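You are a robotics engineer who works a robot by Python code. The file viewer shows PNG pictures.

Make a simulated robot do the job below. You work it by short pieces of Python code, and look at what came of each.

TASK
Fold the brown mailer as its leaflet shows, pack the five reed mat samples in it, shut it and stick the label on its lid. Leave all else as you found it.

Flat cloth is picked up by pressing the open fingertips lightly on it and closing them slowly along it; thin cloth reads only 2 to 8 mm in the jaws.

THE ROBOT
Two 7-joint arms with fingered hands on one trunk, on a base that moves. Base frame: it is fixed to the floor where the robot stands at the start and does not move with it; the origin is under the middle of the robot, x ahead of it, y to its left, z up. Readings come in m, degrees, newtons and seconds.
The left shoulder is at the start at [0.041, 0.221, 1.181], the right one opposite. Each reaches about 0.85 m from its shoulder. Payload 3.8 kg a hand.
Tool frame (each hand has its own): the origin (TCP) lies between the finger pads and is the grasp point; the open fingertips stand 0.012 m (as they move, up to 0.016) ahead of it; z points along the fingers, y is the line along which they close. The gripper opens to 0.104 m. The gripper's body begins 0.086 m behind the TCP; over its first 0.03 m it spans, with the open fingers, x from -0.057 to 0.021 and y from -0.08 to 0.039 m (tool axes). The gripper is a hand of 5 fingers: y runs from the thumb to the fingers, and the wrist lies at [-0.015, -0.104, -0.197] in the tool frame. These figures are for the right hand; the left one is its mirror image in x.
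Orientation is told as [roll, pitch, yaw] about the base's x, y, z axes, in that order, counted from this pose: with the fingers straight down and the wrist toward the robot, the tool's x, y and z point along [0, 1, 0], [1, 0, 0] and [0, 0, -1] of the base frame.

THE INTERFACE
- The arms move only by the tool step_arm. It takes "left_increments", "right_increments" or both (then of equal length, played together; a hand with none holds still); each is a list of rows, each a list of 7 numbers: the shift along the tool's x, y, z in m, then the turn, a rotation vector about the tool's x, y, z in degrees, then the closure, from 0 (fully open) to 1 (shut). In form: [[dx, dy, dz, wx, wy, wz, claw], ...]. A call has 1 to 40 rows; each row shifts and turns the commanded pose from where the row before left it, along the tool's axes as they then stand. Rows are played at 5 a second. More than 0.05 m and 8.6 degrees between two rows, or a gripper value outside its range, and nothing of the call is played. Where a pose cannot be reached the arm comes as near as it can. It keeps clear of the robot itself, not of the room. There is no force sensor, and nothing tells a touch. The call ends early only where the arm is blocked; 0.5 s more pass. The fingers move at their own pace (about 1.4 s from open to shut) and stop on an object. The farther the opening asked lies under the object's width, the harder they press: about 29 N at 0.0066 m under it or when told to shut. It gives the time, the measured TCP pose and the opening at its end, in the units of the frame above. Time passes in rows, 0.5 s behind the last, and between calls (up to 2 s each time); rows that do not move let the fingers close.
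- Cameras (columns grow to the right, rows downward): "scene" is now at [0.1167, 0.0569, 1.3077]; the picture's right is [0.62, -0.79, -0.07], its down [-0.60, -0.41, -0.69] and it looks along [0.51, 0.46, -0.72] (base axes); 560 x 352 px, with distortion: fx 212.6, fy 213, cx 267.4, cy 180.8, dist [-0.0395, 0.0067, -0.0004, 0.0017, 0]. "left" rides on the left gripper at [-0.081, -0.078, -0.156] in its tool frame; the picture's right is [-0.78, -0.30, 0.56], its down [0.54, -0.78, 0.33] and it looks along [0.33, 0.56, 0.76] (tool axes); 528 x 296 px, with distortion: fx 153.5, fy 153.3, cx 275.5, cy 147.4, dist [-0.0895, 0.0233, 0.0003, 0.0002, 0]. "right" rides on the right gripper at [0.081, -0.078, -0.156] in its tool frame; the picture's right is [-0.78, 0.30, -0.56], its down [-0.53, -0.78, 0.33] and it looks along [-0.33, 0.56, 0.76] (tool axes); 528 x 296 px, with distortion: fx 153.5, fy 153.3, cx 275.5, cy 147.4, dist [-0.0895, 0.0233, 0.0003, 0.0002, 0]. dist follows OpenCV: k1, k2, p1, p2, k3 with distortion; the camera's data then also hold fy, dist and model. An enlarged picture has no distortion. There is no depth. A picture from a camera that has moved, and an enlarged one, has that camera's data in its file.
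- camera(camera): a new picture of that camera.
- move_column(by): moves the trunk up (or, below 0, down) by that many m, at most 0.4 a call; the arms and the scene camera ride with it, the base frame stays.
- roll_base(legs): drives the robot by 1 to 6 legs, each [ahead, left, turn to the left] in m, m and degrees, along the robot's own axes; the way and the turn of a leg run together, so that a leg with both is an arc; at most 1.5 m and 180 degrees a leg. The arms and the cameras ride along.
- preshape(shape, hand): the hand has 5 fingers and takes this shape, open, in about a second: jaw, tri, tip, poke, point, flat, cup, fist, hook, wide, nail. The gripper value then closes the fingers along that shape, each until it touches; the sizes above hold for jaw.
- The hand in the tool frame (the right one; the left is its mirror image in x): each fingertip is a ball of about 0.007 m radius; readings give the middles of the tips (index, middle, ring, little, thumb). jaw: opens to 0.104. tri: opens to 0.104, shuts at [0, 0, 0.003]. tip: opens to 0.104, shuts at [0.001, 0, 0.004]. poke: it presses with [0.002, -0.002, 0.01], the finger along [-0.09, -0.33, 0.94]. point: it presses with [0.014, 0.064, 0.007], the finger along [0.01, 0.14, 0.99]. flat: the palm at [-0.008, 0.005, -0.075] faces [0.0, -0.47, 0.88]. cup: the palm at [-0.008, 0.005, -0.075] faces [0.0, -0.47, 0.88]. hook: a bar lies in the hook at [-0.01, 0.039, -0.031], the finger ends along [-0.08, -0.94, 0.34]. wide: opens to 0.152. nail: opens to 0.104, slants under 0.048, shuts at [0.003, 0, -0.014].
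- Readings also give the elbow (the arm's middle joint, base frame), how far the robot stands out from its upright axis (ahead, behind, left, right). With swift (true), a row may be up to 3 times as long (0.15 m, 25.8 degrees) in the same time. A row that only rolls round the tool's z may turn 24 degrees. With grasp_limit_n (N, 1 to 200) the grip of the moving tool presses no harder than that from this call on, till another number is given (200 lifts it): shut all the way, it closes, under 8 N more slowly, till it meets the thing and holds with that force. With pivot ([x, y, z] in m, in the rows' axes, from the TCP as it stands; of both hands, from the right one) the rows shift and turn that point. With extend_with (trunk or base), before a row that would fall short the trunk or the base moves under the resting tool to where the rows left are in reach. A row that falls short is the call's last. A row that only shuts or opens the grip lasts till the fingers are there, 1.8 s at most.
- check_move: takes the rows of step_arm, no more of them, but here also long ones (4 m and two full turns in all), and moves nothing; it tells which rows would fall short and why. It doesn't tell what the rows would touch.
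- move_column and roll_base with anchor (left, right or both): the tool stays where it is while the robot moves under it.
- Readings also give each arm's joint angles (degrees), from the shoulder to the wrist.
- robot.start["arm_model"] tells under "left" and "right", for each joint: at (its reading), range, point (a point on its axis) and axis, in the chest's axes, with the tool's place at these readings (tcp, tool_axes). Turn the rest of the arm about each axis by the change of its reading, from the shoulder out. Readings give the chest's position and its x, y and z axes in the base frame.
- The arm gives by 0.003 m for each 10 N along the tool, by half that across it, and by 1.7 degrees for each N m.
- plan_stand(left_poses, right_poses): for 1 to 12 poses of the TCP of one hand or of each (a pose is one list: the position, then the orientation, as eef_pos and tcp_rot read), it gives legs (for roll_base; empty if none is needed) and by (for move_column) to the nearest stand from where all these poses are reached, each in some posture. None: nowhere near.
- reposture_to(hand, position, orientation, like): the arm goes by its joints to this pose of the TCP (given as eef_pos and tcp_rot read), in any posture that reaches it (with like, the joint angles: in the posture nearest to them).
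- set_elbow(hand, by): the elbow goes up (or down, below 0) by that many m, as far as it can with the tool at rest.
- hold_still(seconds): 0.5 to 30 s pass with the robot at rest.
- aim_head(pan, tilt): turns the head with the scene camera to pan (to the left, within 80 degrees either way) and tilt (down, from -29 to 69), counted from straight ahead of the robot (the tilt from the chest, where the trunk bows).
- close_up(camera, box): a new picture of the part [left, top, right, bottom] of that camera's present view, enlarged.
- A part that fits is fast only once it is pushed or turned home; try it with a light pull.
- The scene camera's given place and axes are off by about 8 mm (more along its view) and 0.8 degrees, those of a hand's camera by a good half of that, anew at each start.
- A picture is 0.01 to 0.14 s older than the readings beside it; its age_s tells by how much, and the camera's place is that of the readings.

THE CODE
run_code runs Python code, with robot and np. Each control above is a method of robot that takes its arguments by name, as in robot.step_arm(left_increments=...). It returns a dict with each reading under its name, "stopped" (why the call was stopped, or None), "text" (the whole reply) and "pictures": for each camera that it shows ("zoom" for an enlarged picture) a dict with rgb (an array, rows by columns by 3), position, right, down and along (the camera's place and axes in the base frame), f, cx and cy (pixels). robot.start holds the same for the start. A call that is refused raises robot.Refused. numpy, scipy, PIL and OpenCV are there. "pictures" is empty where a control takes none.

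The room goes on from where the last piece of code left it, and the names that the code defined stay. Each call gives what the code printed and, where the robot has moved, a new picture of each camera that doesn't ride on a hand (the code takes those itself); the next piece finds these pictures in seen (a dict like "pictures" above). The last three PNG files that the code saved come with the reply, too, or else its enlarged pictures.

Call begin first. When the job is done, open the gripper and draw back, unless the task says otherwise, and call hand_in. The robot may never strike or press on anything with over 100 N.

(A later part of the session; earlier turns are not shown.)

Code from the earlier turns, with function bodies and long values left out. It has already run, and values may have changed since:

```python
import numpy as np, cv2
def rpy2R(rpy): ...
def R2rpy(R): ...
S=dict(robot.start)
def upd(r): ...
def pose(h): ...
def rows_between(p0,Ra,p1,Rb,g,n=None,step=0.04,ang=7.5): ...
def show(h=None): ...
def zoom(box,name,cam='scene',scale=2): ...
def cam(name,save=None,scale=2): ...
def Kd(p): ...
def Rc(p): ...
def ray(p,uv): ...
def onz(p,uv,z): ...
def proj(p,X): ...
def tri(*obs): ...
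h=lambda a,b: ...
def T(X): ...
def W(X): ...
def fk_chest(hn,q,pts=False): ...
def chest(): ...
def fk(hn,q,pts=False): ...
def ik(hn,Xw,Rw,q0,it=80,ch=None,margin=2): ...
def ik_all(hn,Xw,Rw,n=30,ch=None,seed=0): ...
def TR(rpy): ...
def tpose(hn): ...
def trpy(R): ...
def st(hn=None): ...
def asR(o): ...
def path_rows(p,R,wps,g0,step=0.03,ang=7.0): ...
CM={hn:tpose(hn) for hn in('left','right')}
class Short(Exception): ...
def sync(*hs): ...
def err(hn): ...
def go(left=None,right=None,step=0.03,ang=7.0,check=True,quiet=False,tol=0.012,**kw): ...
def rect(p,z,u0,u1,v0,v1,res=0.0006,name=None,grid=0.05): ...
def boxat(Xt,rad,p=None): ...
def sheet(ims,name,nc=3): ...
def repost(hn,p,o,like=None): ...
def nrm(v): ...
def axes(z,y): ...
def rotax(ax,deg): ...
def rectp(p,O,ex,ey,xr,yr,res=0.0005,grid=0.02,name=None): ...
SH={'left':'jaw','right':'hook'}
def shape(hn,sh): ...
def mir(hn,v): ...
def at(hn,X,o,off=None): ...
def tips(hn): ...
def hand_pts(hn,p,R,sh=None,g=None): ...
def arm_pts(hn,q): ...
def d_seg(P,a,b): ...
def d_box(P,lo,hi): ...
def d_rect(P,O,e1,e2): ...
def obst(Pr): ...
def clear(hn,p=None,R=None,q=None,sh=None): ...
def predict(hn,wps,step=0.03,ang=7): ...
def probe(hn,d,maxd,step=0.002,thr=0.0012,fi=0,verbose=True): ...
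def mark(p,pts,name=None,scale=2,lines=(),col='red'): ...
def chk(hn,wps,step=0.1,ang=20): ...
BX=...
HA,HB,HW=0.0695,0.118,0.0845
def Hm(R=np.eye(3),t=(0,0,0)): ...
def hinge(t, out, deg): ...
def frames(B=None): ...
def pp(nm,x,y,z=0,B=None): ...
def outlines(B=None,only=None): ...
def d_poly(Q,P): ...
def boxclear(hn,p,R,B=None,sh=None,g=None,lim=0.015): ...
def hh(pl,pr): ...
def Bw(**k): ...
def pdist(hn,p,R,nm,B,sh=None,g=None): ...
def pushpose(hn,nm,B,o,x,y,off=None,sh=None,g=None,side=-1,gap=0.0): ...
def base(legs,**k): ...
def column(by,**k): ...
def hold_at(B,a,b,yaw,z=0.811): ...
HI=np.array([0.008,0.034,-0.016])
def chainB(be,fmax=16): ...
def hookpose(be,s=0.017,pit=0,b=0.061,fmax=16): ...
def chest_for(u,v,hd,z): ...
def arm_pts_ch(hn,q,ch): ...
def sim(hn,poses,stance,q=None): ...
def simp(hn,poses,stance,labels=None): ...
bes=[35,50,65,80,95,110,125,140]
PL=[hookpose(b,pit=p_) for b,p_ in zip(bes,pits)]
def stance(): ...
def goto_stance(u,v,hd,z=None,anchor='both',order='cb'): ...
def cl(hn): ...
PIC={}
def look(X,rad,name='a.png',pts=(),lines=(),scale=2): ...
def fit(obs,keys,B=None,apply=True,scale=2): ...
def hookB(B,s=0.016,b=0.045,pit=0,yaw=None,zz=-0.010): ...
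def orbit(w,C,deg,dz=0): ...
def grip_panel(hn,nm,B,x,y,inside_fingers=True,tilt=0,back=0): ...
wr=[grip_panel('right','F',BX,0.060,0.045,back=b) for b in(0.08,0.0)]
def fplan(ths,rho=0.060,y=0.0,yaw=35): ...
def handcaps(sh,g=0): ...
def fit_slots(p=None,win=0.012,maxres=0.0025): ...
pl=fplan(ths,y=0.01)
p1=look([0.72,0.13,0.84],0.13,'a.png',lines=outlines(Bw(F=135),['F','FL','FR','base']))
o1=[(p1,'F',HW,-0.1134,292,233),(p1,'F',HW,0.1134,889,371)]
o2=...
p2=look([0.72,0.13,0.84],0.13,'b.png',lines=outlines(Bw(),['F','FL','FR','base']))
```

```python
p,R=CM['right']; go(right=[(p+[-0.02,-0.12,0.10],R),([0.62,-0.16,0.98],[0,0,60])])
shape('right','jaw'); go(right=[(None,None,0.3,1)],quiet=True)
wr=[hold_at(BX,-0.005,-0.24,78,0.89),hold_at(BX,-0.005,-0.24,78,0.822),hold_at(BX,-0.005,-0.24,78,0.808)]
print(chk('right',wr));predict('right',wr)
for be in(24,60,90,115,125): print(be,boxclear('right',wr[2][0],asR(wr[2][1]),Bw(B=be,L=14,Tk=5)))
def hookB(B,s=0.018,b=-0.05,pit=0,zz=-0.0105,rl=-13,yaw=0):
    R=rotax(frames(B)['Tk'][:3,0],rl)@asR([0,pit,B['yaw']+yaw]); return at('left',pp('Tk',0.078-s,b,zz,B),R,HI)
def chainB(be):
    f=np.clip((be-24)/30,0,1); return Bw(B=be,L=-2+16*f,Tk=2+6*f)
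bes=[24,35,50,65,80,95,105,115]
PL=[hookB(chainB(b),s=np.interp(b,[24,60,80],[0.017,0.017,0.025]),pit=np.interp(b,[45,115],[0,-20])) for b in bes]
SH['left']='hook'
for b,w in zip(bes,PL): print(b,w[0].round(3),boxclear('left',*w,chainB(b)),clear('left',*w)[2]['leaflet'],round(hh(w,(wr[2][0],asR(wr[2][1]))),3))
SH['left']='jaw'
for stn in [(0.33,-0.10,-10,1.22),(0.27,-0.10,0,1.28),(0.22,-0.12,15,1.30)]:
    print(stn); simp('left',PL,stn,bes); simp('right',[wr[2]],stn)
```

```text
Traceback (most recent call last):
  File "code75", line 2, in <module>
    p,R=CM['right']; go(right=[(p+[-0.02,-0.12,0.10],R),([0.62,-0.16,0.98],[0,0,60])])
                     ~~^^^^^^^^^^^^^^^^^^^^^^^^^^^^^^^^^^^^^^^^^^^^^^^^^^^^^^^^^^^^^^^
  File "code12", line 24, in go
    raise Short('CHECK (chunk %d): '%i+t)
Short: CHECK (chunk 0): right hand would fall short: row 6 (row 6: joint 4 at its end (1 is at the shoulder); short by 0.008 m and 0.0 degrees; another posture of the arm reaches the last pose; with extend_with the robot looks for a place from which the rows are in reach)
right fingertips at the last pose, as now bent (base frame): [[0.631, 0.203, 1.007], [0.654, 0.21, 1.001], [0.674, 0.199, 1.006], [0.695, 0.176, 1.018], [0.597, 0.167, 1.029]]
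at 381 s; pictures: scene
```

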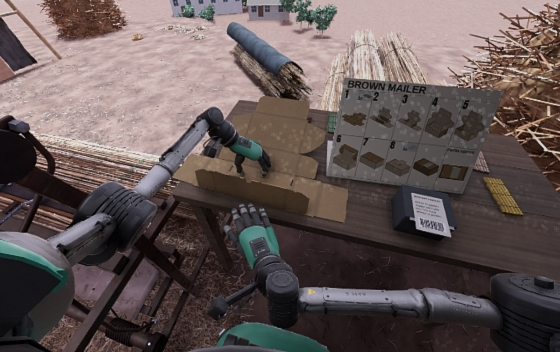

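```python
p,R=CM['right']; go(right=[(p+[0,-0.04,0.10],[0,-10,50]),([0.60,-0.14,0.98],[0,0,65])])
shape('right','jaw'); go(right=[(None,None,0.3,1)],quiet=True)
wr=[hold_at(BX,-0.005,-0.24,78,0.89),hold_at(BX,-0.005,-0.24,78,0.822),hold_at(BX,-0.005,-0.24,78,0.808)]
print(chk('right',wr));predict('right',wr)
for be in(24,60,90,115,125): print(be,boxclear('right',wr[2][0],asR(wr[2][1]),Bw(B=be,L=14,Tk=5)))
def hookB(B,s=0.018,b=-0.05,pit=0,zz=-0.0105,rl=-13,yaw=0):
    R=rotax(frames(B)['Tk'][:3,0],rl)@asR([0,pit,B['yaw']+yaw]); return at('left',pp('Tk',0.078-s,b,zz,B),R,HI)
def chainB(be):
    f=np.clip((be-24)/30,0,1); return Bw(B=be,L=-2+16*f,Tk=2+6*f)
bes=[24,35,50,65,80,95,105,115]
PL=[hookB(chainB(b),s=np.interp(b,[24,60,80],[0.017,0.017,0.025]),pit=np.interp(b,[45,115],[0,-20])) for b in bes]
SH['left']='hook'
for b,w in zip(bes,PL): print(b,w[0].round(3),boxclear('left',*w,chainB(b)),clear('left',*w)[2]['leaflet'],round(hh(w,(wr[2][0],asR(wr[2][1]))),3))
SH['left']='jaw'
for stn in [(0.33,-0.10,-10,1.22),(0.27,-0.10,0,1.28),(0.22,-0.12,15,1.30)]:
    print(stn); simp('left',PL,stn,bes); simp('right',[wr[2]],stn)
```

```text
right T [ 0.6018 -0.1412  0.9825] [-0.2 -0.4 65.1] w 0.0 q [90, 60, -92, 124, 85, -49, -1] el [ 0.4  -0.53  1.2 ] t 383.4
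   err mm [ 1.8 -1.2  2.5] deg [ 0.3 -0.4  0.1]
every row is in reach
right q [ 72.  33. -92.  74. 103. -42. -46.] emax 0.0003 elbow [ 0.47 -0.42  1.12] {'roller': 0.549, 'post': 0.54, 'frame': 0.519, 'leaflet': 0.045, 'disp': 0.07, 'table': -0.004}
24 {'SR': (-8, (-11, 43, 3)), 'SR2': (-8, (-11, 43, 3)), 'SR3': (-8, (0, -44, 2))}
60 {'SR': (-8, (-11, 43, 3)), 'SR2': (-8, (-11, 43, 3)), 'SR3': (-8, (0, -44, 2))}
90 {'SR': (-8, (-11, 43, 3)), 'SR2': (-8, (-11, 43, 3)), 'SR3': (-8, (0, -44, 2))}
115 {'SR': (-8, (-11, 43, 3)), 'SR2': (-8, (-11, 43, 3)), 'SR3': (-8, (0, -44, 2))}
125 {'SR': (-8, (-11, 43, 3)), 'SR2': (-8, (-11, 43, 3)), 'SR3': (-8, (0, -44, 2))}
24 [1.039 0.064 0.887] {'Tk': (-2, (47, 47, -42))} 0.09 0.232
35 [1.003 0.068 0.954] {'Tk': (-2, (47, 24, -28))} 0.105 0.255
50 [0.928 0.075 1.023] {'Tk': (0, (47, 24, -28))} 0.097 0.26
65 [0.856 0.08  1.052] {'Tk': (1, (-8, 34, -16))} 0.12 0.24
80 [0.787 0.084 1.055] {'Tk': (1, (-8, 34, -16))} 0.168 0.22
95 [0.718 0.088 1.045] {'Tk': (1, (-8, 34, -16))} 0.221 0.202
105 [0.674 0.091 1.029] {'Tk': (1, (-8, 34, -16))} 0.253 0.193
115 [0.634 0.093 1.005] {'Tk': (1, (-8, 34, -16))} 0.28 0.185
(0.33, -0.1, -10, 1.22)
   l 24 [48, 24, -17, 62, 37, -62, 7] e0.000 leaflet 0.144
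   l 35 [45, 30, -15, 79, 39, -74, 10] e0.000 post 0.166
   l 50 [38, 37, -11, 103, 42, -87, 15] e0.000 post 0.120
   l 65 [27, 43, -4, 124, 43, -92, 21] e0.000 post 0.080
   l 80 [11, 47, 7, 142, 41, -92, 26] e0.000 post 0.056
   l 95 [12, 41, 10, 142, 42, -100, 19] e0.066 post 0.076
   l 105 [10, 27, 14, 142, 37, -107, 7] e0.110 post 0.125
   l 115 [-9, 3, 40, 142, 51, -92, -28] e0.147 post 0.142
   r 0 [75, 29, -102, 97, 82, -36, -21] e0.000 disp 0.081
(0.27, -0.1, 0, 1.28)
   l 24 [70, 1, -51, 5, 69, -36, -14] e0.079 leaflet 0.134
   l 35 [78, 3, -61, 4, 82, -44, -19] e0.017 leaflet 0.165
   l 50 [86, 4, -59, 4, 77, -59, -21] e0.060 leaflet 0.210
   l 65 [89, 4, -54, 4, 70, -68, -23] e0.129 leaflet 0.237
   l 80 [90, 4, -46, 4, 62, -75, -24] e0.194 leaflet 0.244
   l 95 [88, 5, -36, 4, 52, -79, -26] e0.259 leaflet 0.241
   l 105 [85, 5, -26, 4, 43, -80, -29] e0.300 leaflet 0.233
   l 115 [79, 10, -12, 4, 41, -79, -41] e0.337 roller 0.215
   r 0 [68, 31, -102, 79, 96, -30, -37] e0.000 disp 0.073
(0.22, -0.12, 15, 1.3)
   l 24 [64, -13, -64, 6, 71, -31, -12] e0.217 leaflet 0.179
   l 35 [71, -11, -73, 6, 89, -39, -20] e0.162 leaflet 0.199
   l 50 [81, -9, -78, 6, 93, -46, -22] e0.045 leaflet 0.233
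   l 65 [86, -9, -75, 4, 91, -52, -25] e0.043 leaflet 0.262
   l 80 [86, -8, -69, 4, 86, -58, -28] e0.109 leaflet 0.273
   l 95 [85, -7, -59, 4, 77, -63, -31] e0.174 roller 0.271
   l 105 [82, -6, -48, 4, 68, -64, -35] e0.215 roller 0.258
   l 115 [77, -3, -34, 4, 61, -64, -43] e0.251 roller 0.233
   r 0 [64, 41, -100, 76, 101, -25, -39] e0.000 disp 0.072
at 385 s; pictures: scene
```

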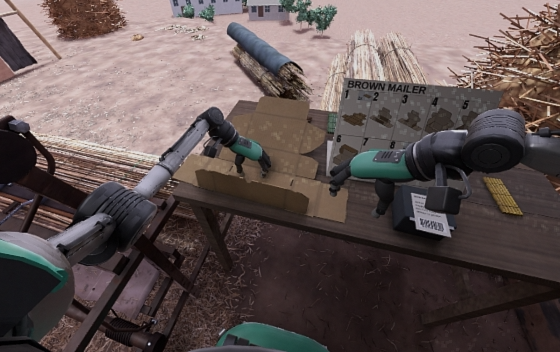

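```python
go(right=wr[:2]); go(right=wr[2:],step=0.004); print(tips('right')[[0,1,4]])
p,R=CM['left']; go(left=[(p+[0,0,0.05],R),([0.80,0.16,1.02],[0,0,-20]),([0.88,0.12,1.06],[0,0,-5])])
shape('left','hook')
goto_stance(0.33,-0.10,-10,1.22)
upd(robot.aim_head(pan=22,tilt=45))
p=look([0.88,0.10,0.88],0.2,'a.png',lines=outlines())
```

```text
right T [ 0.7271 -0.1184  0.8241] [ 0.1 -0.2 75.3] w 0.0734 q [73, 34, -92, 76, 102, -43, -45] el [ 0.47 -0.43  1.12] t 387.7
   err mm [1.4 0.1 2.1] deg [0.2 0.  0.2]
right T [ 0.7269 -0.117   0.8143] [ 0.  -0.4 75.1] w 0.0733 q [72, 33, -91, 74, 102, -43, -46] el [ 0.47 -0.42  1.12] t 389.0
   err mm [1.1 1.5 6.3] deg [ 0.4 -0.1 -0. ]
[[ 0.732  -0.0742  0.8105]
 [ 0.7475 -0.0782  0.8122]
 [ 0.7157 -0.1602  0.8112]]
left T [0.8819 0.1208 1.06  ] [-0.4 -0.3 -4.7] w 0.0518 q [67, 16, -26, 67, 28, -84, 12] el [0.49 0.23 1.11] t 393.3
   err mm [1.9 0.8 0. ] deg [-0.4 -0.3  0.3]
base None [ 0.332 -0.1    0.   ] -9.9
left err [2.4 0.8 0.5] [-0.2 -0.5  0.5] {}
right err [2.5 1.4 6.6] [ 0.8 -0.6  0.1] {'leaflet': 0.046, 'table': 0.002}
left T [0.8824 0.1208 1.0605] [-0.2 -0.5 -4.5] w 0.0399 q [34, 40, -4, 116, 37, -101, 23] el [0.57 0.27 1.04] t 400.6
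right T [ 0.7283 -0.117   0.8146] [-0.4 -0.9 75.2] w 0.0742 q [75, 30, -102, 98, 82, -35, -20] el [ 0.55 -0.49  1.12] t 400.6
at 402 s; pictures: scene, a.png
```

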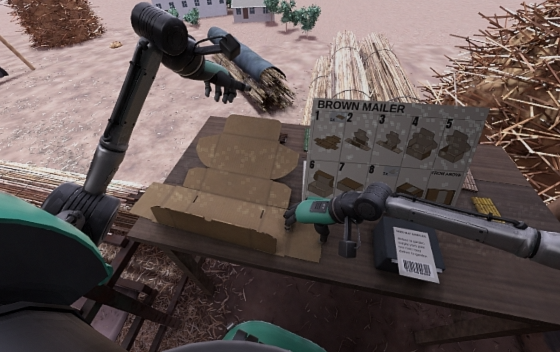

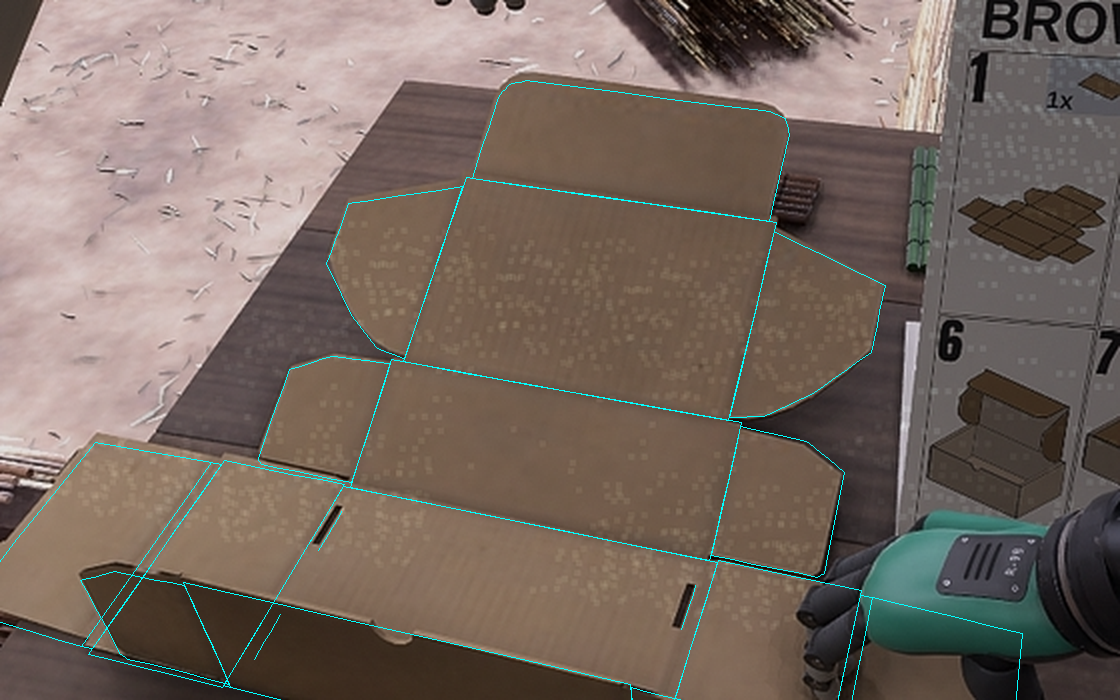

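```python
BX.update(Tk=7,u=0.744)
def chainB(be):
    f=np.clip((be-24)/30,0,1); return Bw(B=be,L=-2+16*f,Tk=7+5*f)
B=chainB(24)
wa=hookB(B,s=-0.022,zz=0.05); wb=hookB(B,s=-0.022,zz=-0.017); wc=hookB(B,s=0.015,zz=-0.015)
print(chk('left',[wa,wb,wc])); predict('left',[wa,wb,wc]); print(boxclear('left',*wb,B),boxclear('left',*wc,B))
go(left=[wa]); go(left=[wb,wc],step=0.012)
p=look(pp('Tk',0.06,-0.02,0,B),0.09,'a.png',pts=tips('left'),lines=outlines(B))
cam('left','b.png')
```

```text
every row is in reach
left q [ 47.  23. -15.  61.  36. -63.   4.] emax 0.0000 elbow [0.62 0.18 1.04] {'roller': 0.122, 'post': 0.111, 'frame': 0.303, 'leaflet': 0.091, 'disp': 0.371, 'table': 0.087}
{'Tk': (15, (47, 24, -28))} {'Tk': (3, (47, 24, -28))}
left T [1.0464 0.0673 0.9656] [-11.6  -1.1  -8.7] w 0.0399 q [52, 25, -14, 66, 36, -72, 7] el [0.64 0.19 1.06] t 404.3
   err mm [2.9 3.1 2.1] deg [-0.3 -0.4  0.4]
left T [1.0463 0.0663 0.8916] [-11.6  -1.2  -8.7] w 0.0399 q [48, 23, -14, 61, 36, -63, 4] el [0.62 0.18 1.04] t 406.8
   err mm [3.7 2.1 2.9] deg [-0.3 -0.5  0.4]
at 407 s; pictures: scene, a.png, b.png
```

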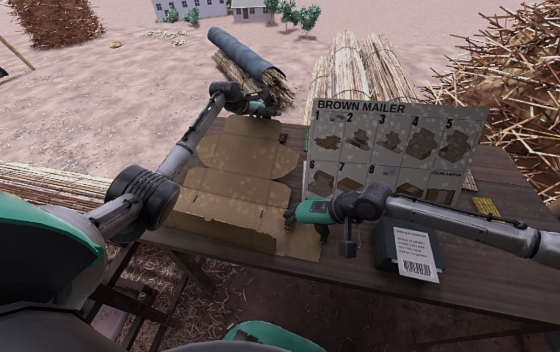

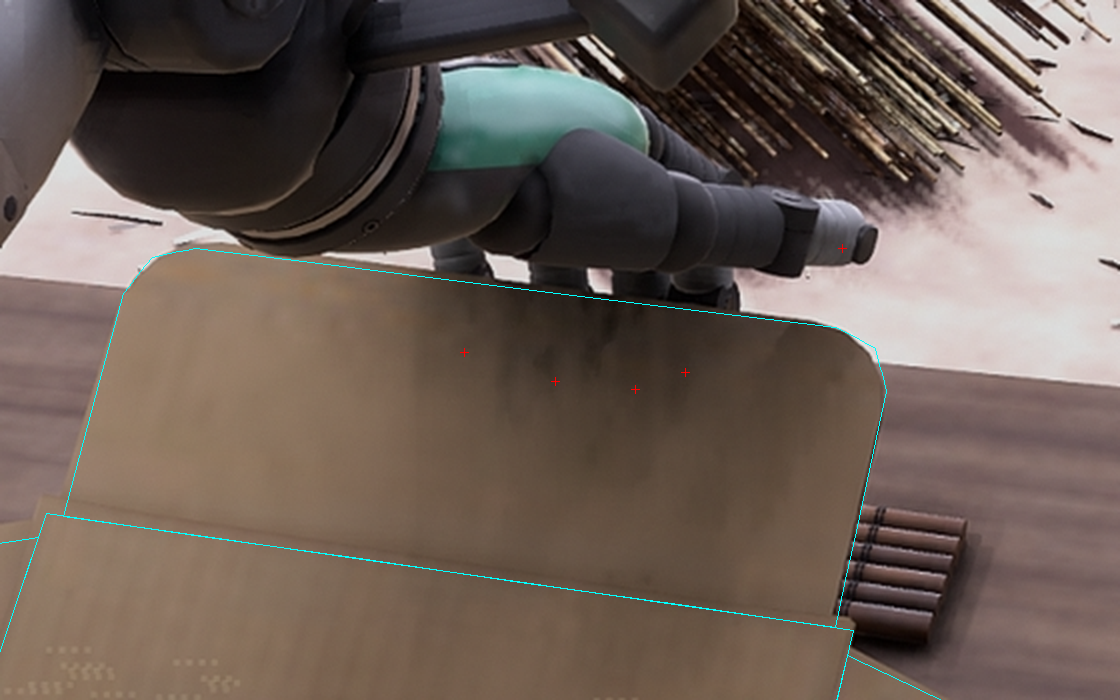

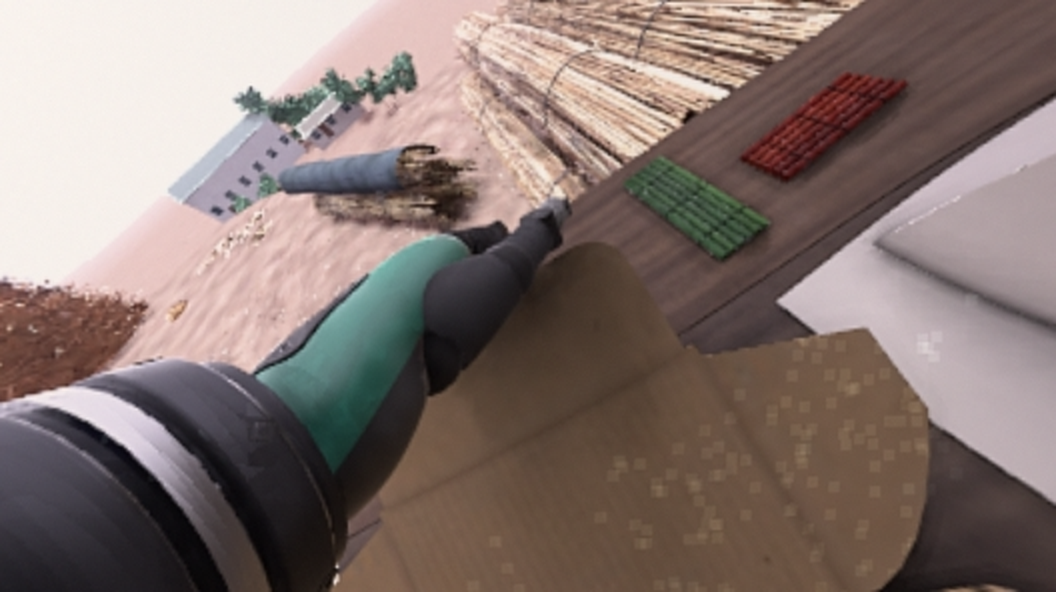

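```python
PIC['mats_left']=cam('left')
sync('left')
def lidpose(b): return hookB(chainB(b),s=np.interp(b,[24,60,80],[0.018,0.019,0.026]),pit=np.interp(b,[45,115],[0,-20]))
go(left=[lidpose(b) for b in(24,30,37,44,51,58,65)],step=0.012); print(cl('left'))
p=look([0.80,0.10,0.93],0.2,'a.png',pts=tips('left'),lines=outlines(chainB(65)))
cam('right','b.png')
PL=[lidpose(b) for b in(65,80,95,105,115)]
for stn in [(0.22,-0.11,5,1.28),(0.20,-0.12,10,1.30)]:
    print(stn); simp('left',PL,stn); simp('right',[CM['right']],stn)
```

```text
left T [0.8532 0.08   1.0501] [  0.2  -5.7 -15.9] w 0.04 q [26, 40, -2, 125, 40, -95, 19] el [0.54 0.27 1.02] t 412.2
   err mm [ 0.2 -0.6 -1.2] deg [-0. -0.  0.]
{}
(0.22, -0.11, 5, 1.28)
   l 0 [52, 19, -28, 77, 35, -73, 3] e0.000 roller 0.152
   l 1 [39, 27, -27, 102, 31, -76, 10] e0.000 roller 0.115
   l 2 [25, 35, -24, 121, 25, -74, 17] e0.000 roller 0.097
   l 3 [13, 40, -22, 131, 19, -71, 21] e0.000 roller 0.108
   l 4 [0, 43, -20, 138, 8, -64, 26] e0.000 roller 0.139
   r 0 [66, 30, -97, 70, 102, -33, -45] e0.000 disp 0.070
(0.2, -0.12, 10, 1.3)
   l 0 [58, 10, -32, 61, 36, -65, -4] e0.000 roller 0.182
   l 1 [44, 21, -31, 89, 31, -70, 5] e0.000 roller 0.141
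   l 2 [30, 29, -30, 110, 26, -69, 12] e0.000 roller 0.130
   l 3 [19, 34, -28, 120, 19, -66, 16] e0.000 roller 0.144
   l 4 [8, 38, -27, 128, 10, -60, 21] e0.000 roller 0.174
   r 0 [62, 31, -95, 64, 106, -31, -49] e0.000 disp 0.068
at 412 s; pictures: scene, a.png, b.png
```

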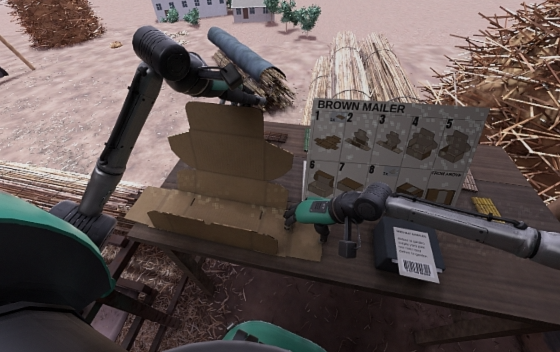

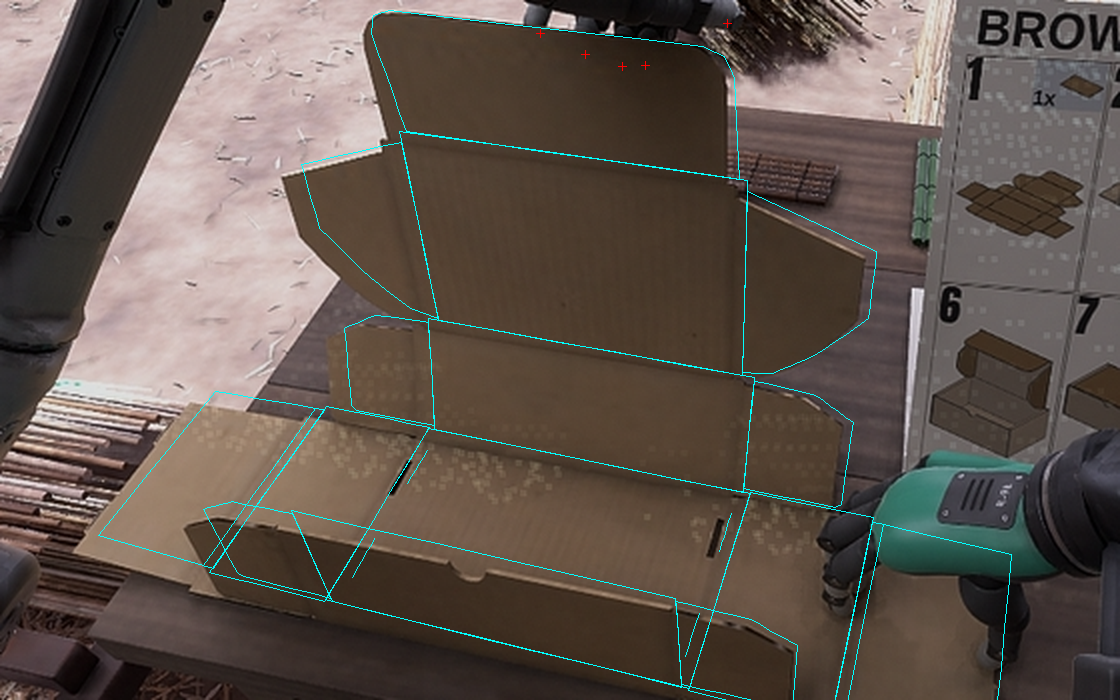

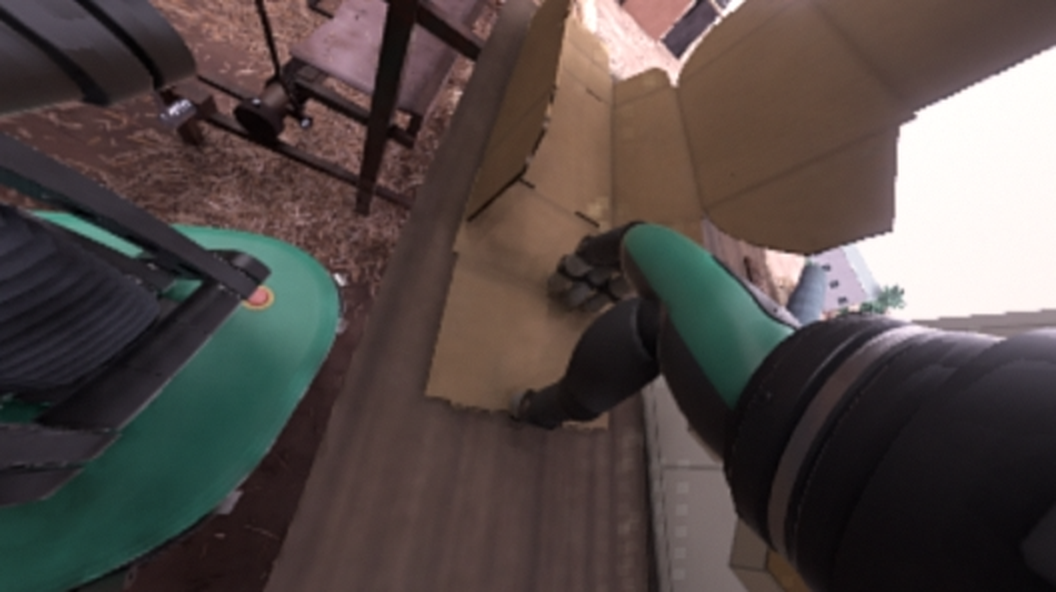

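```python
obs=[(p,'base',0.0368,0.11,401,477),(p,'base',0.0368,-0.11,716,538),(p,'F',HW,0.1134,672,604),(p,'FR',0.0654,-0.066,795,646),(p,'FL',0.0654,0.066,186,528),
 (p,'L',0.135,0.1056,382,141),(p,'DL',0.0745,-0.103,283,177),(p,'DR',0.0745,0.103,866,259),(p,'B',HW,0.1134,412,324),(p,'Tk',0.078,0.078,392,13),(p,'Tk',0.078,-0.078,695,47)]
B=fit(obs,['u','v','yaw','B','L','Tk','F'],chainB(65),apply=False)
print((tips('right')-frames(B)['base'][:3,3])@frames(B)['base'][:3,:3])
BX.update(u=B['u'],v=B['v'],yaw=B['yaw'],F=B['F'])
print(err('right'))
```

```text
{'u': 0.735, 'v': 0.1239, 'yaw': -1.4063, 'B': 61.0652, 'L': 19.9715, 'Tk': -0.2757, 'F': 99.6424} rms px 4.1
[[ 0.0029 -0.1964  0.0076]
 [ 0.0201 -0.2013  0.0072]
 [ 0.0355 -0.2041  0.0114]
 [ 0.0512 -0.2066  0.0247]
 [-0.0105 -0.2848  0.0067]]
(array([0.0028, 0.0017, 0.0065]), array([ 0.8144, -0.8347,  0.2793]))
at 412 s; pictures: none, as the robot has not moved
```

```python
p,R=CM['right']; go(right=[(p+[0,0.004,0],R,0.38,1)]); print(tips('right')[[0,1,4]])
goto_stance(0.21,-0.115,8,1.29,order='bc')
upd(robot.aim_head(pan=15,tilt=48))
def chainB(be):
    f=np.clip((be-24)/30,0,1); return Bw(B=be,L=-2+20*f,Tk=7)
go(left=[lidpose(b) for b in(65,72,80,88,95)],step=0.012); print(cl('left'))
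p=look([0.74,0.10,0.90],0.2,'a.png',pts=tips('left'),lines=outlines(chainB(95)))
cam('right','b.png')
```

```text
right T [ 0.7291 -0.1131  0.814 ] [-0.5 -0.9 75.3] w 0.0372 q [74, 30, -102, 98, 81, -35, -20] el [ 0.55 -0.49  1.12] t 413.0
   err mm [3.4 1.3 6. ] deg [ 0.7 -0.7  0.2]
[[ 0.7291 -0.0908  0.8114]
 [ 0.7477 -0.0834  0.8115]
 [ 0.7256 -0.1186  0.8155]]
base None [ 0.213 -0.116  0.   ] 7.9
col None [ 0.189 -0.12   1.291] [-0.361, 0.095]
left err [ 1.4 -1.2 -1.3] [0.2 0.4 0.1] {}
right err [3.8 1.4 5.9] [ 1.1 -0.5  0.1] {'leaflet': 0.046, 'disp': 0.073, 'table': 0.001}
left T [0.8543 0.0794 1.05  ] [  0.3  -5.3 -15.8] w 0.0398 q [54, 13, -29, 69, 34, -70, -1] el [0.44 0.19 1.14] t 420.5
right T [ 0.7296 -0.1131  0.8139] [-0.2 -1.2 75.2] w 0.0652 q [62, 31, -92, 68, 101, -33, -46] el [ 0.5  -0.43  1.16] t 420.5
left T [0.701  0.0875 1.0408] [  6.6 -13.4 -14.1] w 0.0398 q [23, 31, -25, 119, 23, -74, 14] el [0.3  0.26 1.06] t 425.3
   err mm [ 0.9 -3.3  0.6] deg [-0.   0.2  0.2]
{}
at 425 s; pictures: scene, a.png, b.png
```

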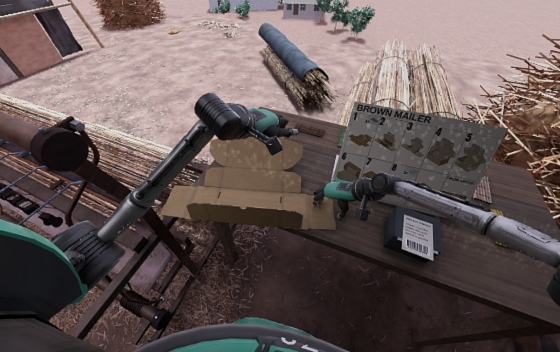

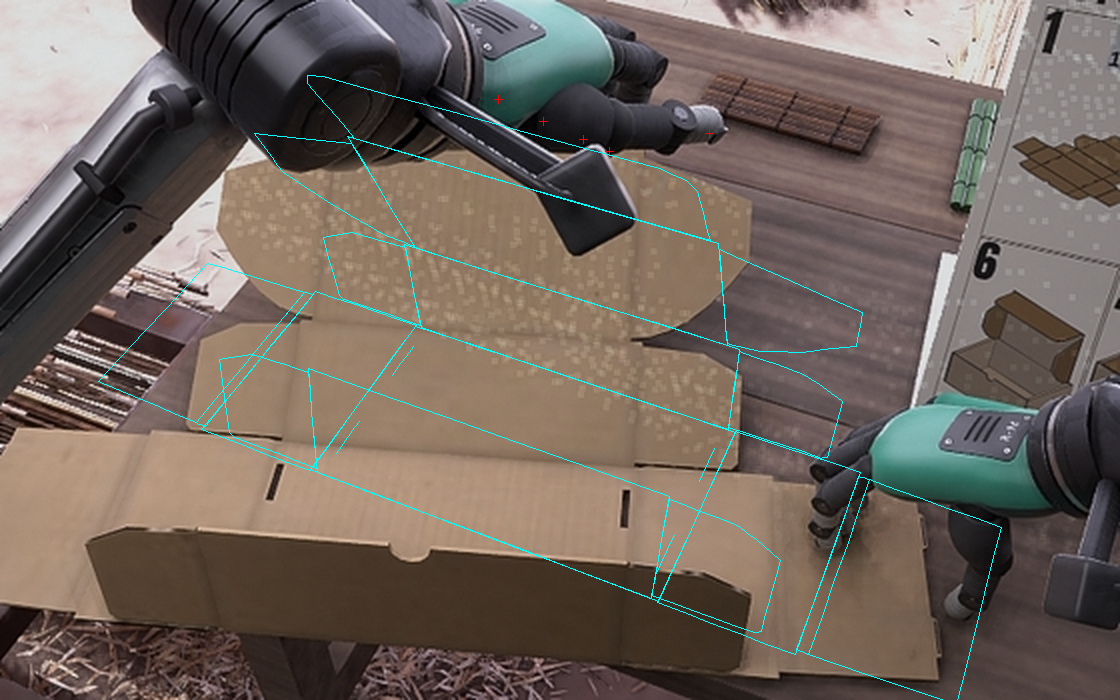

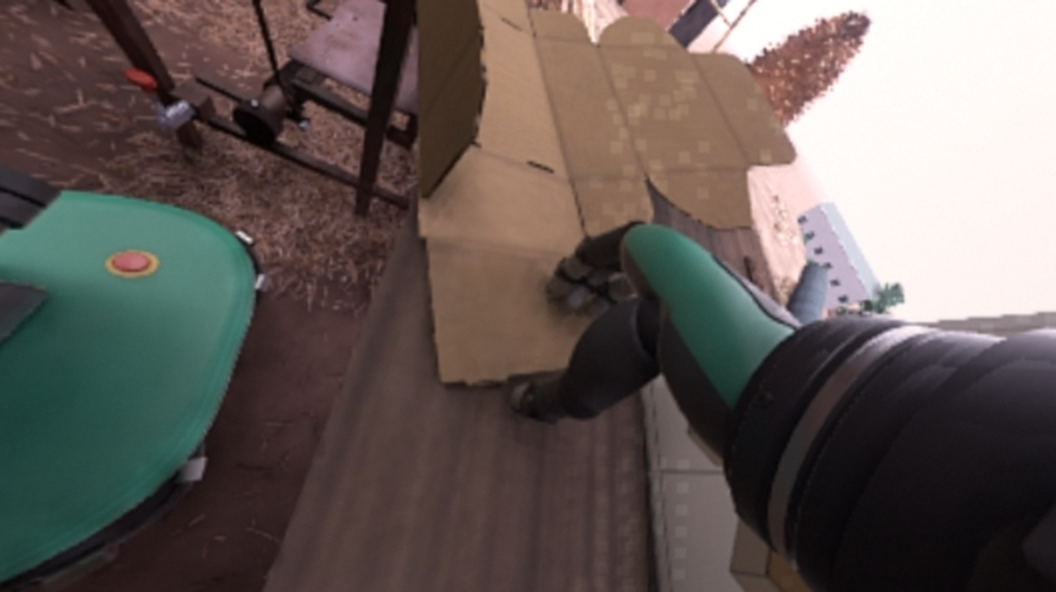

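```python
p=PIC['a.png']
obs=[(p,'base',0.0368,0.11,274,481),(p,'base',0.0368,-0.11,625,509),(p,'F',HW,-0.1134,196,529),(p,'F',HW,0.1134,627,564),(p,'FL',0.0654,0.066,87,541),(p,'FR',0.0654,-0.066,750,592),
 (p,'DL',0.0745,-0.103,225,171),(p,'DR',0.0745,0.103,752,201),(p,'B',HW,0.1134,300,320),(p,'L',0,-0.1056,632,340)]
fit(obs,['u','v','yaw','B','L','F'],Bw(u=0.67,yaw=15,B=40,L=0))
sync('left'); go(left=[([0.66,0.12,1.03],[0,-5,5])])
shape('left','jaw'); go(left=[(None,None,0.6,1)],quiet=True)
wl=[grip_panel('left','F',Bw(F=92),0.058,-0.04,back=b) for b in(0.07,0.0)]
wl=[(w[0]+(pp('F',0.058,-0.04)-pp('F',0.058,-0.04,0,Bw(F=92))),w[1]) for w in wl]
print(chk('left',wl));predict('left',wl); print(boxclear('left',*wl[1]),hh(wl[1],CM['right']))
look([0.70,0.12,0.86],0.2,'a.png',lines=outlines())
```

```text
{'u': 0.6489, 'v': 0.1433, 'yaw': 17.3453, 'B': 24.7203, 'L': 2.2233, 'F': 98.8104} rms px 1.3
left T [0.6593 0.1221 1.0307] [ 0.  -5.   4.8] w 0.0398 q [19, 30, -20, 123, 18, -88, 29] el [0.28 0.26 1.05] t 426.4
   err mm [-0.7  2.1  0.7] deg [ 0.  -0.  -0.2]
every row is in reach
left q [ -7.  33. -17. 119.   6. -71.  41.] emax 0.0000 elbow [0.17 0.25 1.04] {'roller': 0.146, 'post': 0.164, 'frame': 0.269, 'leaflet': 0.309, 'disp': 0.367, 'table': 0.053}
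{} 0.20381982859678416
at 429 s; pictures: scene, a.png
```

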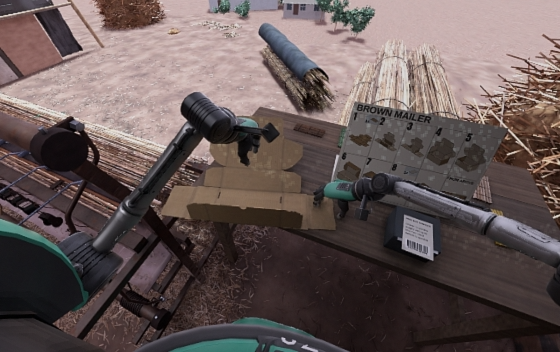

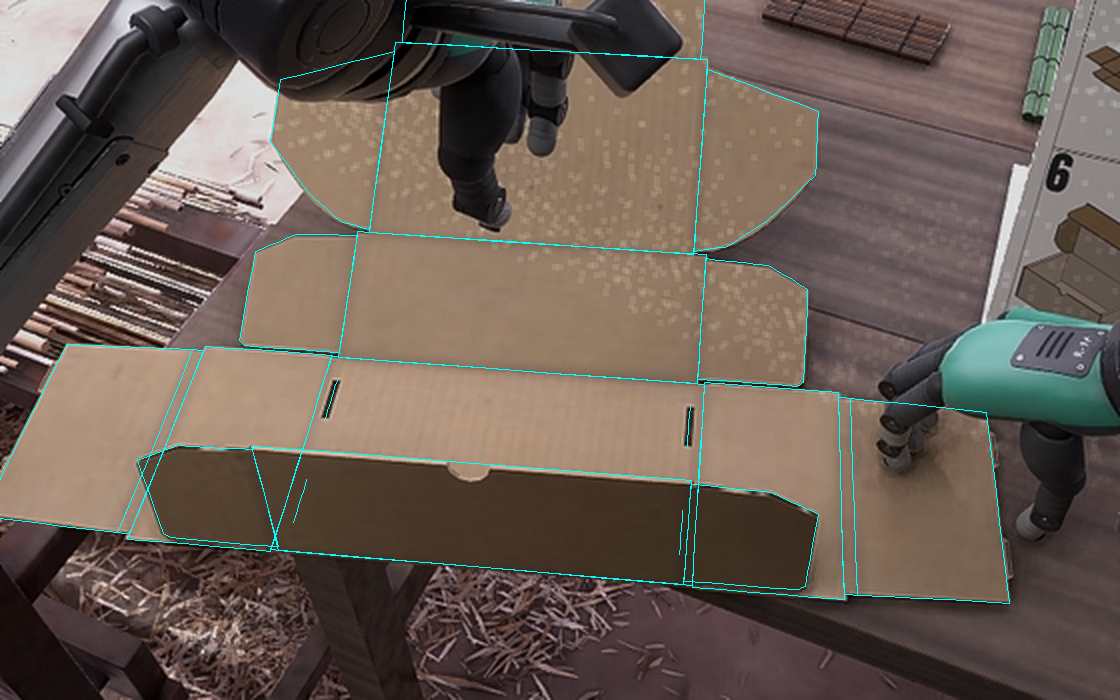

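```python
go(left=wl[:1]); go(left=wl[1:],step=0.015); go(left=[(None,None,1.0,1)],grasp_limit_n=20); print(S['left_fingertips'])
p,R=CM['right']; go(right=[(p+[0,0,0.03],R),([0.66,-0.2,0.98],[0,0,70])],step=0.02); sync('right')
def carry(hn,B0,B1,dz=0):
    p,R=CM[hn]; Q=rotax([0,0,1],B1['yaw']-B0['yaw']); return (np.array([B1['u'],B1['v'],0])+Q@(p-np.array([B0['u'],B0['v'],0]))+[0,0,dz],Q@R)
B0=Bw(); B1=Bw(u=0.74,v=0.125,yaw=0)
go(left=[carry('left',B0,B1,0.002)],step=0.01,ang=2)
BX.update(B1); fit_slots(win=0.025)
look([0.76,0.12,0.86],0.2,'a.png',lines=outlines())
```

```text
left T [0.5798 0.1652 0.9307] [ 0.3  2.1 17.2] w 0.0425 q [-3, 34, -14, 128, 12, -83, 39] el [0.19 0.26 1.04] t 430.4
   err mm [-0.1  1.5 -0.6] deg [ 0.3  0.2 -0.2]
left T [0.5772 0.1645 0.8613] [ 0.3  2.1 17.2] w 0.0425 q [-6, 33, -17, 119, 6, -71, 41] el [0.17 0.26 1.04] t 431.9
   err mm [-0.5  1.4 -0.1] deg [ 0.3  0.2 -0.2]
left T [0.577  0.1643 0.8614] [ 0.2  2.  17.1] w 0.0018 q [-7, 33, -17, 119, 6, -71, 40] el [0.17 0.26 1.04] t 434.0
   err mm [-0.6  1.3  0. ] deg [ 0.2  0.1 -0.3]
[[-0.0054, 0.005, 0.0039], [0.0103, 0.0034, 0.0034], [0.0271, 0.0028, 0.0003], [0.0418, 0.0033, -0.0116], [-0.0011, -0.0073, 0.0023]]
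right T [ 0.6622 -0.2017  0.9842] [-0.4 -1.4 69.9] w 0.0652 q [79, 65, -94, 112, 91, -41, -19] el [ 0.44 -0.56  1.25] t 436.8
   err mm [ 2.2 -1.7  4.2] deg [ 1.2 -0.9 -0.1]
left T [0.6772 0.1673 0.8638] [ 0.3  2.  -0.1] w 0.0013 q [14, 32, -23, 98, 24, -64, 18] el [0.26 0.25 1.05] t 439.4
   err mm [-0.7  2.3  0.4] deg [ 0.3 -0.  -0.1]
slots found 0
at 439 s; pictures: scene, a.png
```

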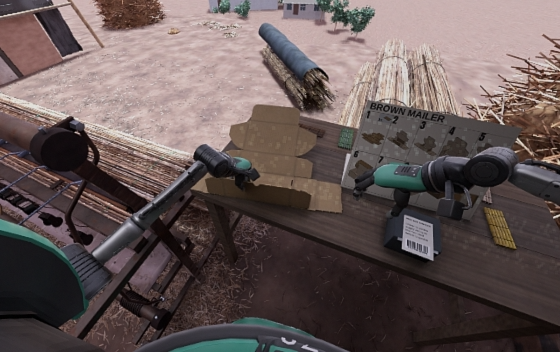

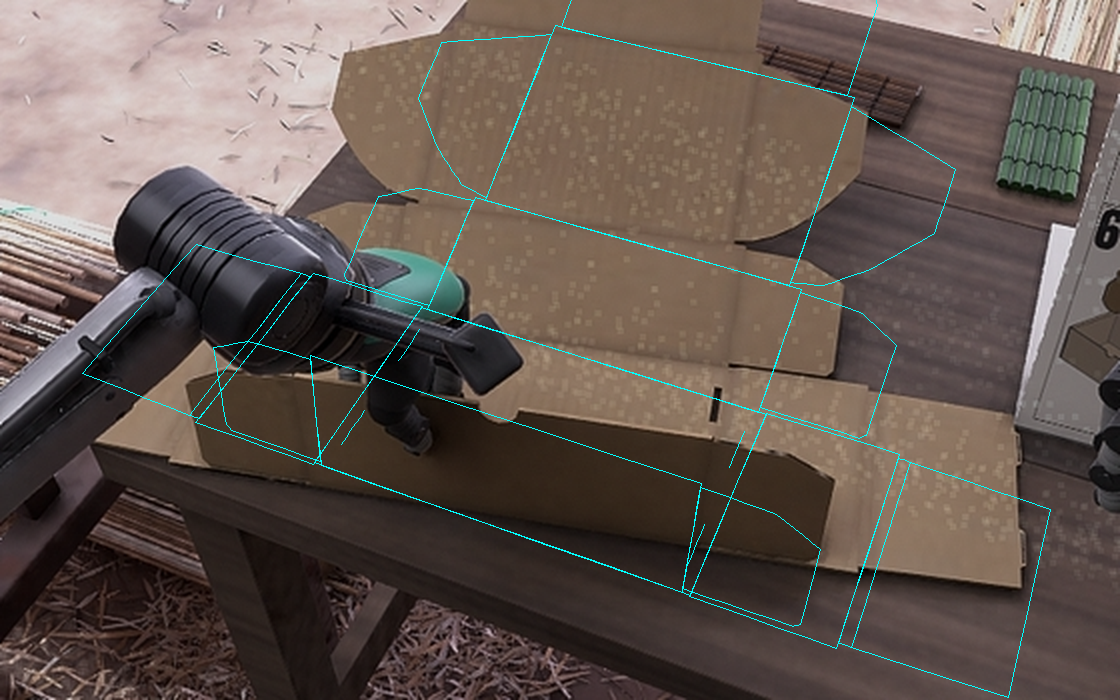

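```python
p,R=CM['left']
go(left=[(p+[-0.012,0,0],rotax([0,0,1],-16)@R)],step=0.005,ang=2); print(S['left_fingertips'])
BX.update(u=0.735,v=0.135,yaw=4); fit_slots(win=0.025)
p=look([0.76,0.12,0.86],0.2,'a.png',lines=outlines())
```

```text
left T [0.6648 0.1665 0.864 ] [  0.3   2.  -16. ] w 0.0006 q [15, 37, -24, 98, 39, -59, 0] el [0.26 0.28 1.06] t 441.5
   err mm [-1.1  1.5  0.6] deg [ 0.3 -0.1 -0. ]
[[-0.0035, 0.0078, 0.0042], [0.0108, 0.0019, 0.0035], [0.0268, 0.0015, -0.0002], [0.0424, 0.0021, -0.0124], [-0.0018, -0.0076, 0.0024]]
slots found 1
at 442 s; pictures: scene, a.png
```

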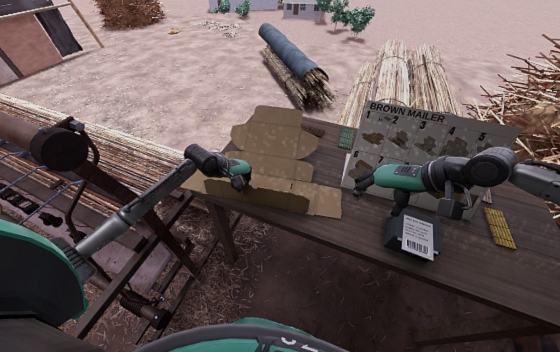

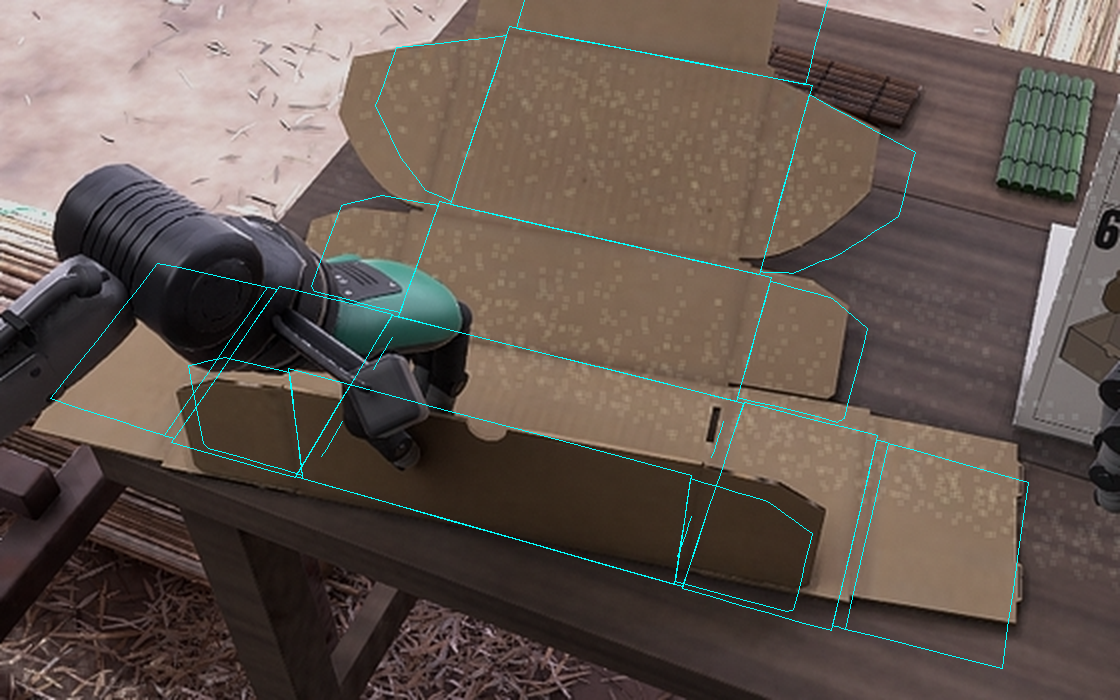

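```python
obs=[(p,'base',0.0368,-0.11,713,424),(p,'F',HW,0.1134,703,464),(p,'FL',0.0654,0.066,177,391),(p,'FR',0.0654,-0.066,825,509),
 (p,'DL',0.0745,-0.103,352,58),(p,'DR',0.0745,0.103,879,128),(p,'B',HW,0.1134,410,212),(p,'L',0,-0.1056,741,257),(p,'SR3',0.082,0.064,1018,444),(p,'SR3',0.082,-0.064,1017,622)]
fit(obs,['u','v','yaw','B','L','F'])
p0,R=CM['left']; go(left=[(p0,[0,2,0])],ang=3)
shape('right','poke')
X=pp('base',-0.0695+0.022,-0.098,0.03); X2=X+np.array([-0.036,-0.004,0])
wr=[at('right',X+[0,0,0.12],[0,0,80]),at('right',X+[0,0,0.025],[0,0,80]),at('right',X2+[0,0,0.025],[0,0,80])]
print(chk('right',wr)); predict('right',wr); print([boxclear('right',*w) for w in wr],[hh(CM['left'],w) for w in wr])
```

```text
{'u': 0.7349, 'v': 0.1364, 'yaw': 9.7692, 'B': 24.1338, 'L': 3.2033, 'F': 97.1701} rms px 1.7
left T [0.6646 0.1676 0.8629] [ 0.1  2.  -0.2] w 0.0004 q [12, 33, -22, 101, 24, -64, 19] el [0.25 0.26 1.05] t 443.2
   err mm [-1.3  2.6 -0.5] deg [ 0.1 -0.  -0.2]
every row is in reach
right q [ 70.  18. -99.  74.  85. -34. -19.] emax 0.0000 elbow [ 0.53 -0.36  1.18] {'roller': 0.424, 'post': 0.401, 'frame': 0.413, 'leaflet': 0.149, 'disp': 0.146, 'table': 0.052}
[{}, {'F': (-7, (12, -17, -30)), 'FR': (-5, (12, -17, -30))}, {'F': (-1, (-10, 36, -34)), 'FR': (5, (-28, 6, -34))}] [0.07271167306347527, 0.06669704263432744, 0.06461759860013178]
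at 445 s; pictures: scene
```

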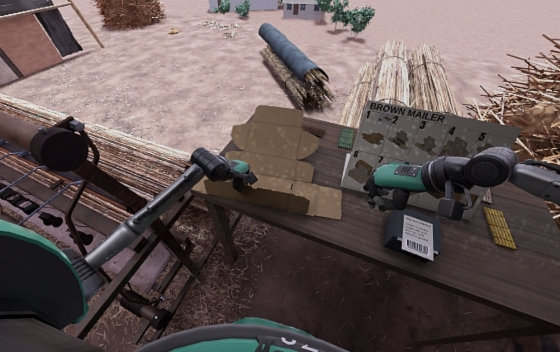

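```python
X=pp('base',-0.038,-0.098,0.069); X2=X+np.array([-0.046,-0.004,0])
wr=[at('right',X+[0,0,0.06],[0,0,80]),at('right',X,[0,0,80]),at('right',X2,[0,0,80])]
go(right=wr[:1]); go(right=wr[1:2],step=0.015); go(right=wr[2:],step=0.005)
go(right=[at('right',X2+[0.012,0,0],[0,0,80]),at('right',X2+[0.012,0,0.04],[0,0,80]),at('right',[0.68,-0.14,0.98],[0,0,80])],step=0.02)
go(left=[(None,None,0.6,1)],grasp_limit_n=200)
p0,R=CM['left']; go(left=[(p0+[0,0,0.06],R),([0.72,0.2,1.05],[0,0,0])])
BX.update(u=0.73,v=0.125,yaw=0)
p=look([0.76,0.12,0.86],0.2,'a.png',lines=outlines())
```

```text
right T [0.7122 0.0279 0.9348] [ 0.4  0.4 80.1] w 0.0 q [75, 16, -93, 69, 93, -44, -25] el [ 0.54 -0.35  1.21] t 447.3
   err mm [-2.6 -1.3 -1.7] deg [-0.3  0.5  0.1]
right T [0.7121 0.0276 0.8757] [ 0.3  0.5 79.9] w 0.0 q [70, 13, -94, 62, 93, -40, -31] el [ 0.53 -0.33  1.18] t 449.5
   err mm [-2.8 -1.6 -0.8] deg [-0.4  0.4 -0.1]
right T [0.6652 0.0241 0.8775] [ 0.3  0.5 79.9] w 0.0 q [72, 18, -99, 76, 85, -36, -16] el [ 0.53 -0.36  1.19] t 452.0
   err mm [-3.6 -1.1  1. ] deg [-0.4  0.4 -0.1]
right T [ 0.678  -0.1442  0.9841] [ 0.3  0.4 80. ] w 0.0 q [78, 51, -92, 102, 97, -47, -28] el [ 0.49 -0.51  1.24] t 455.1
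   err mm [-2.8 -0.   0.6] deg [-0.3  0.4 -0. ]
left T [0.6654 0.1666 0.8639] [ 0.1  2.  -0.1] w 0.0431 q [12, 33, -22, 101, 24, -64, 19] el [0.25 0.26 1.05] t 456.7
   err mm [-0.5  1.6  0.5] deg [ 0.1 -0.  -0.1]
left T [0.7201 0.2021 1.0506] [ 0.2  0.5 -0. ] w 0.0429 q [34, 34, -18, 102, 35, -86, 14] el [0.33 0.28 1.1 ] t 458.6
   err mm [0.1 2.1 0.6] deg [ 0.2  0.5 -0. ]
at 459 s; pictures: scene, a.png
```

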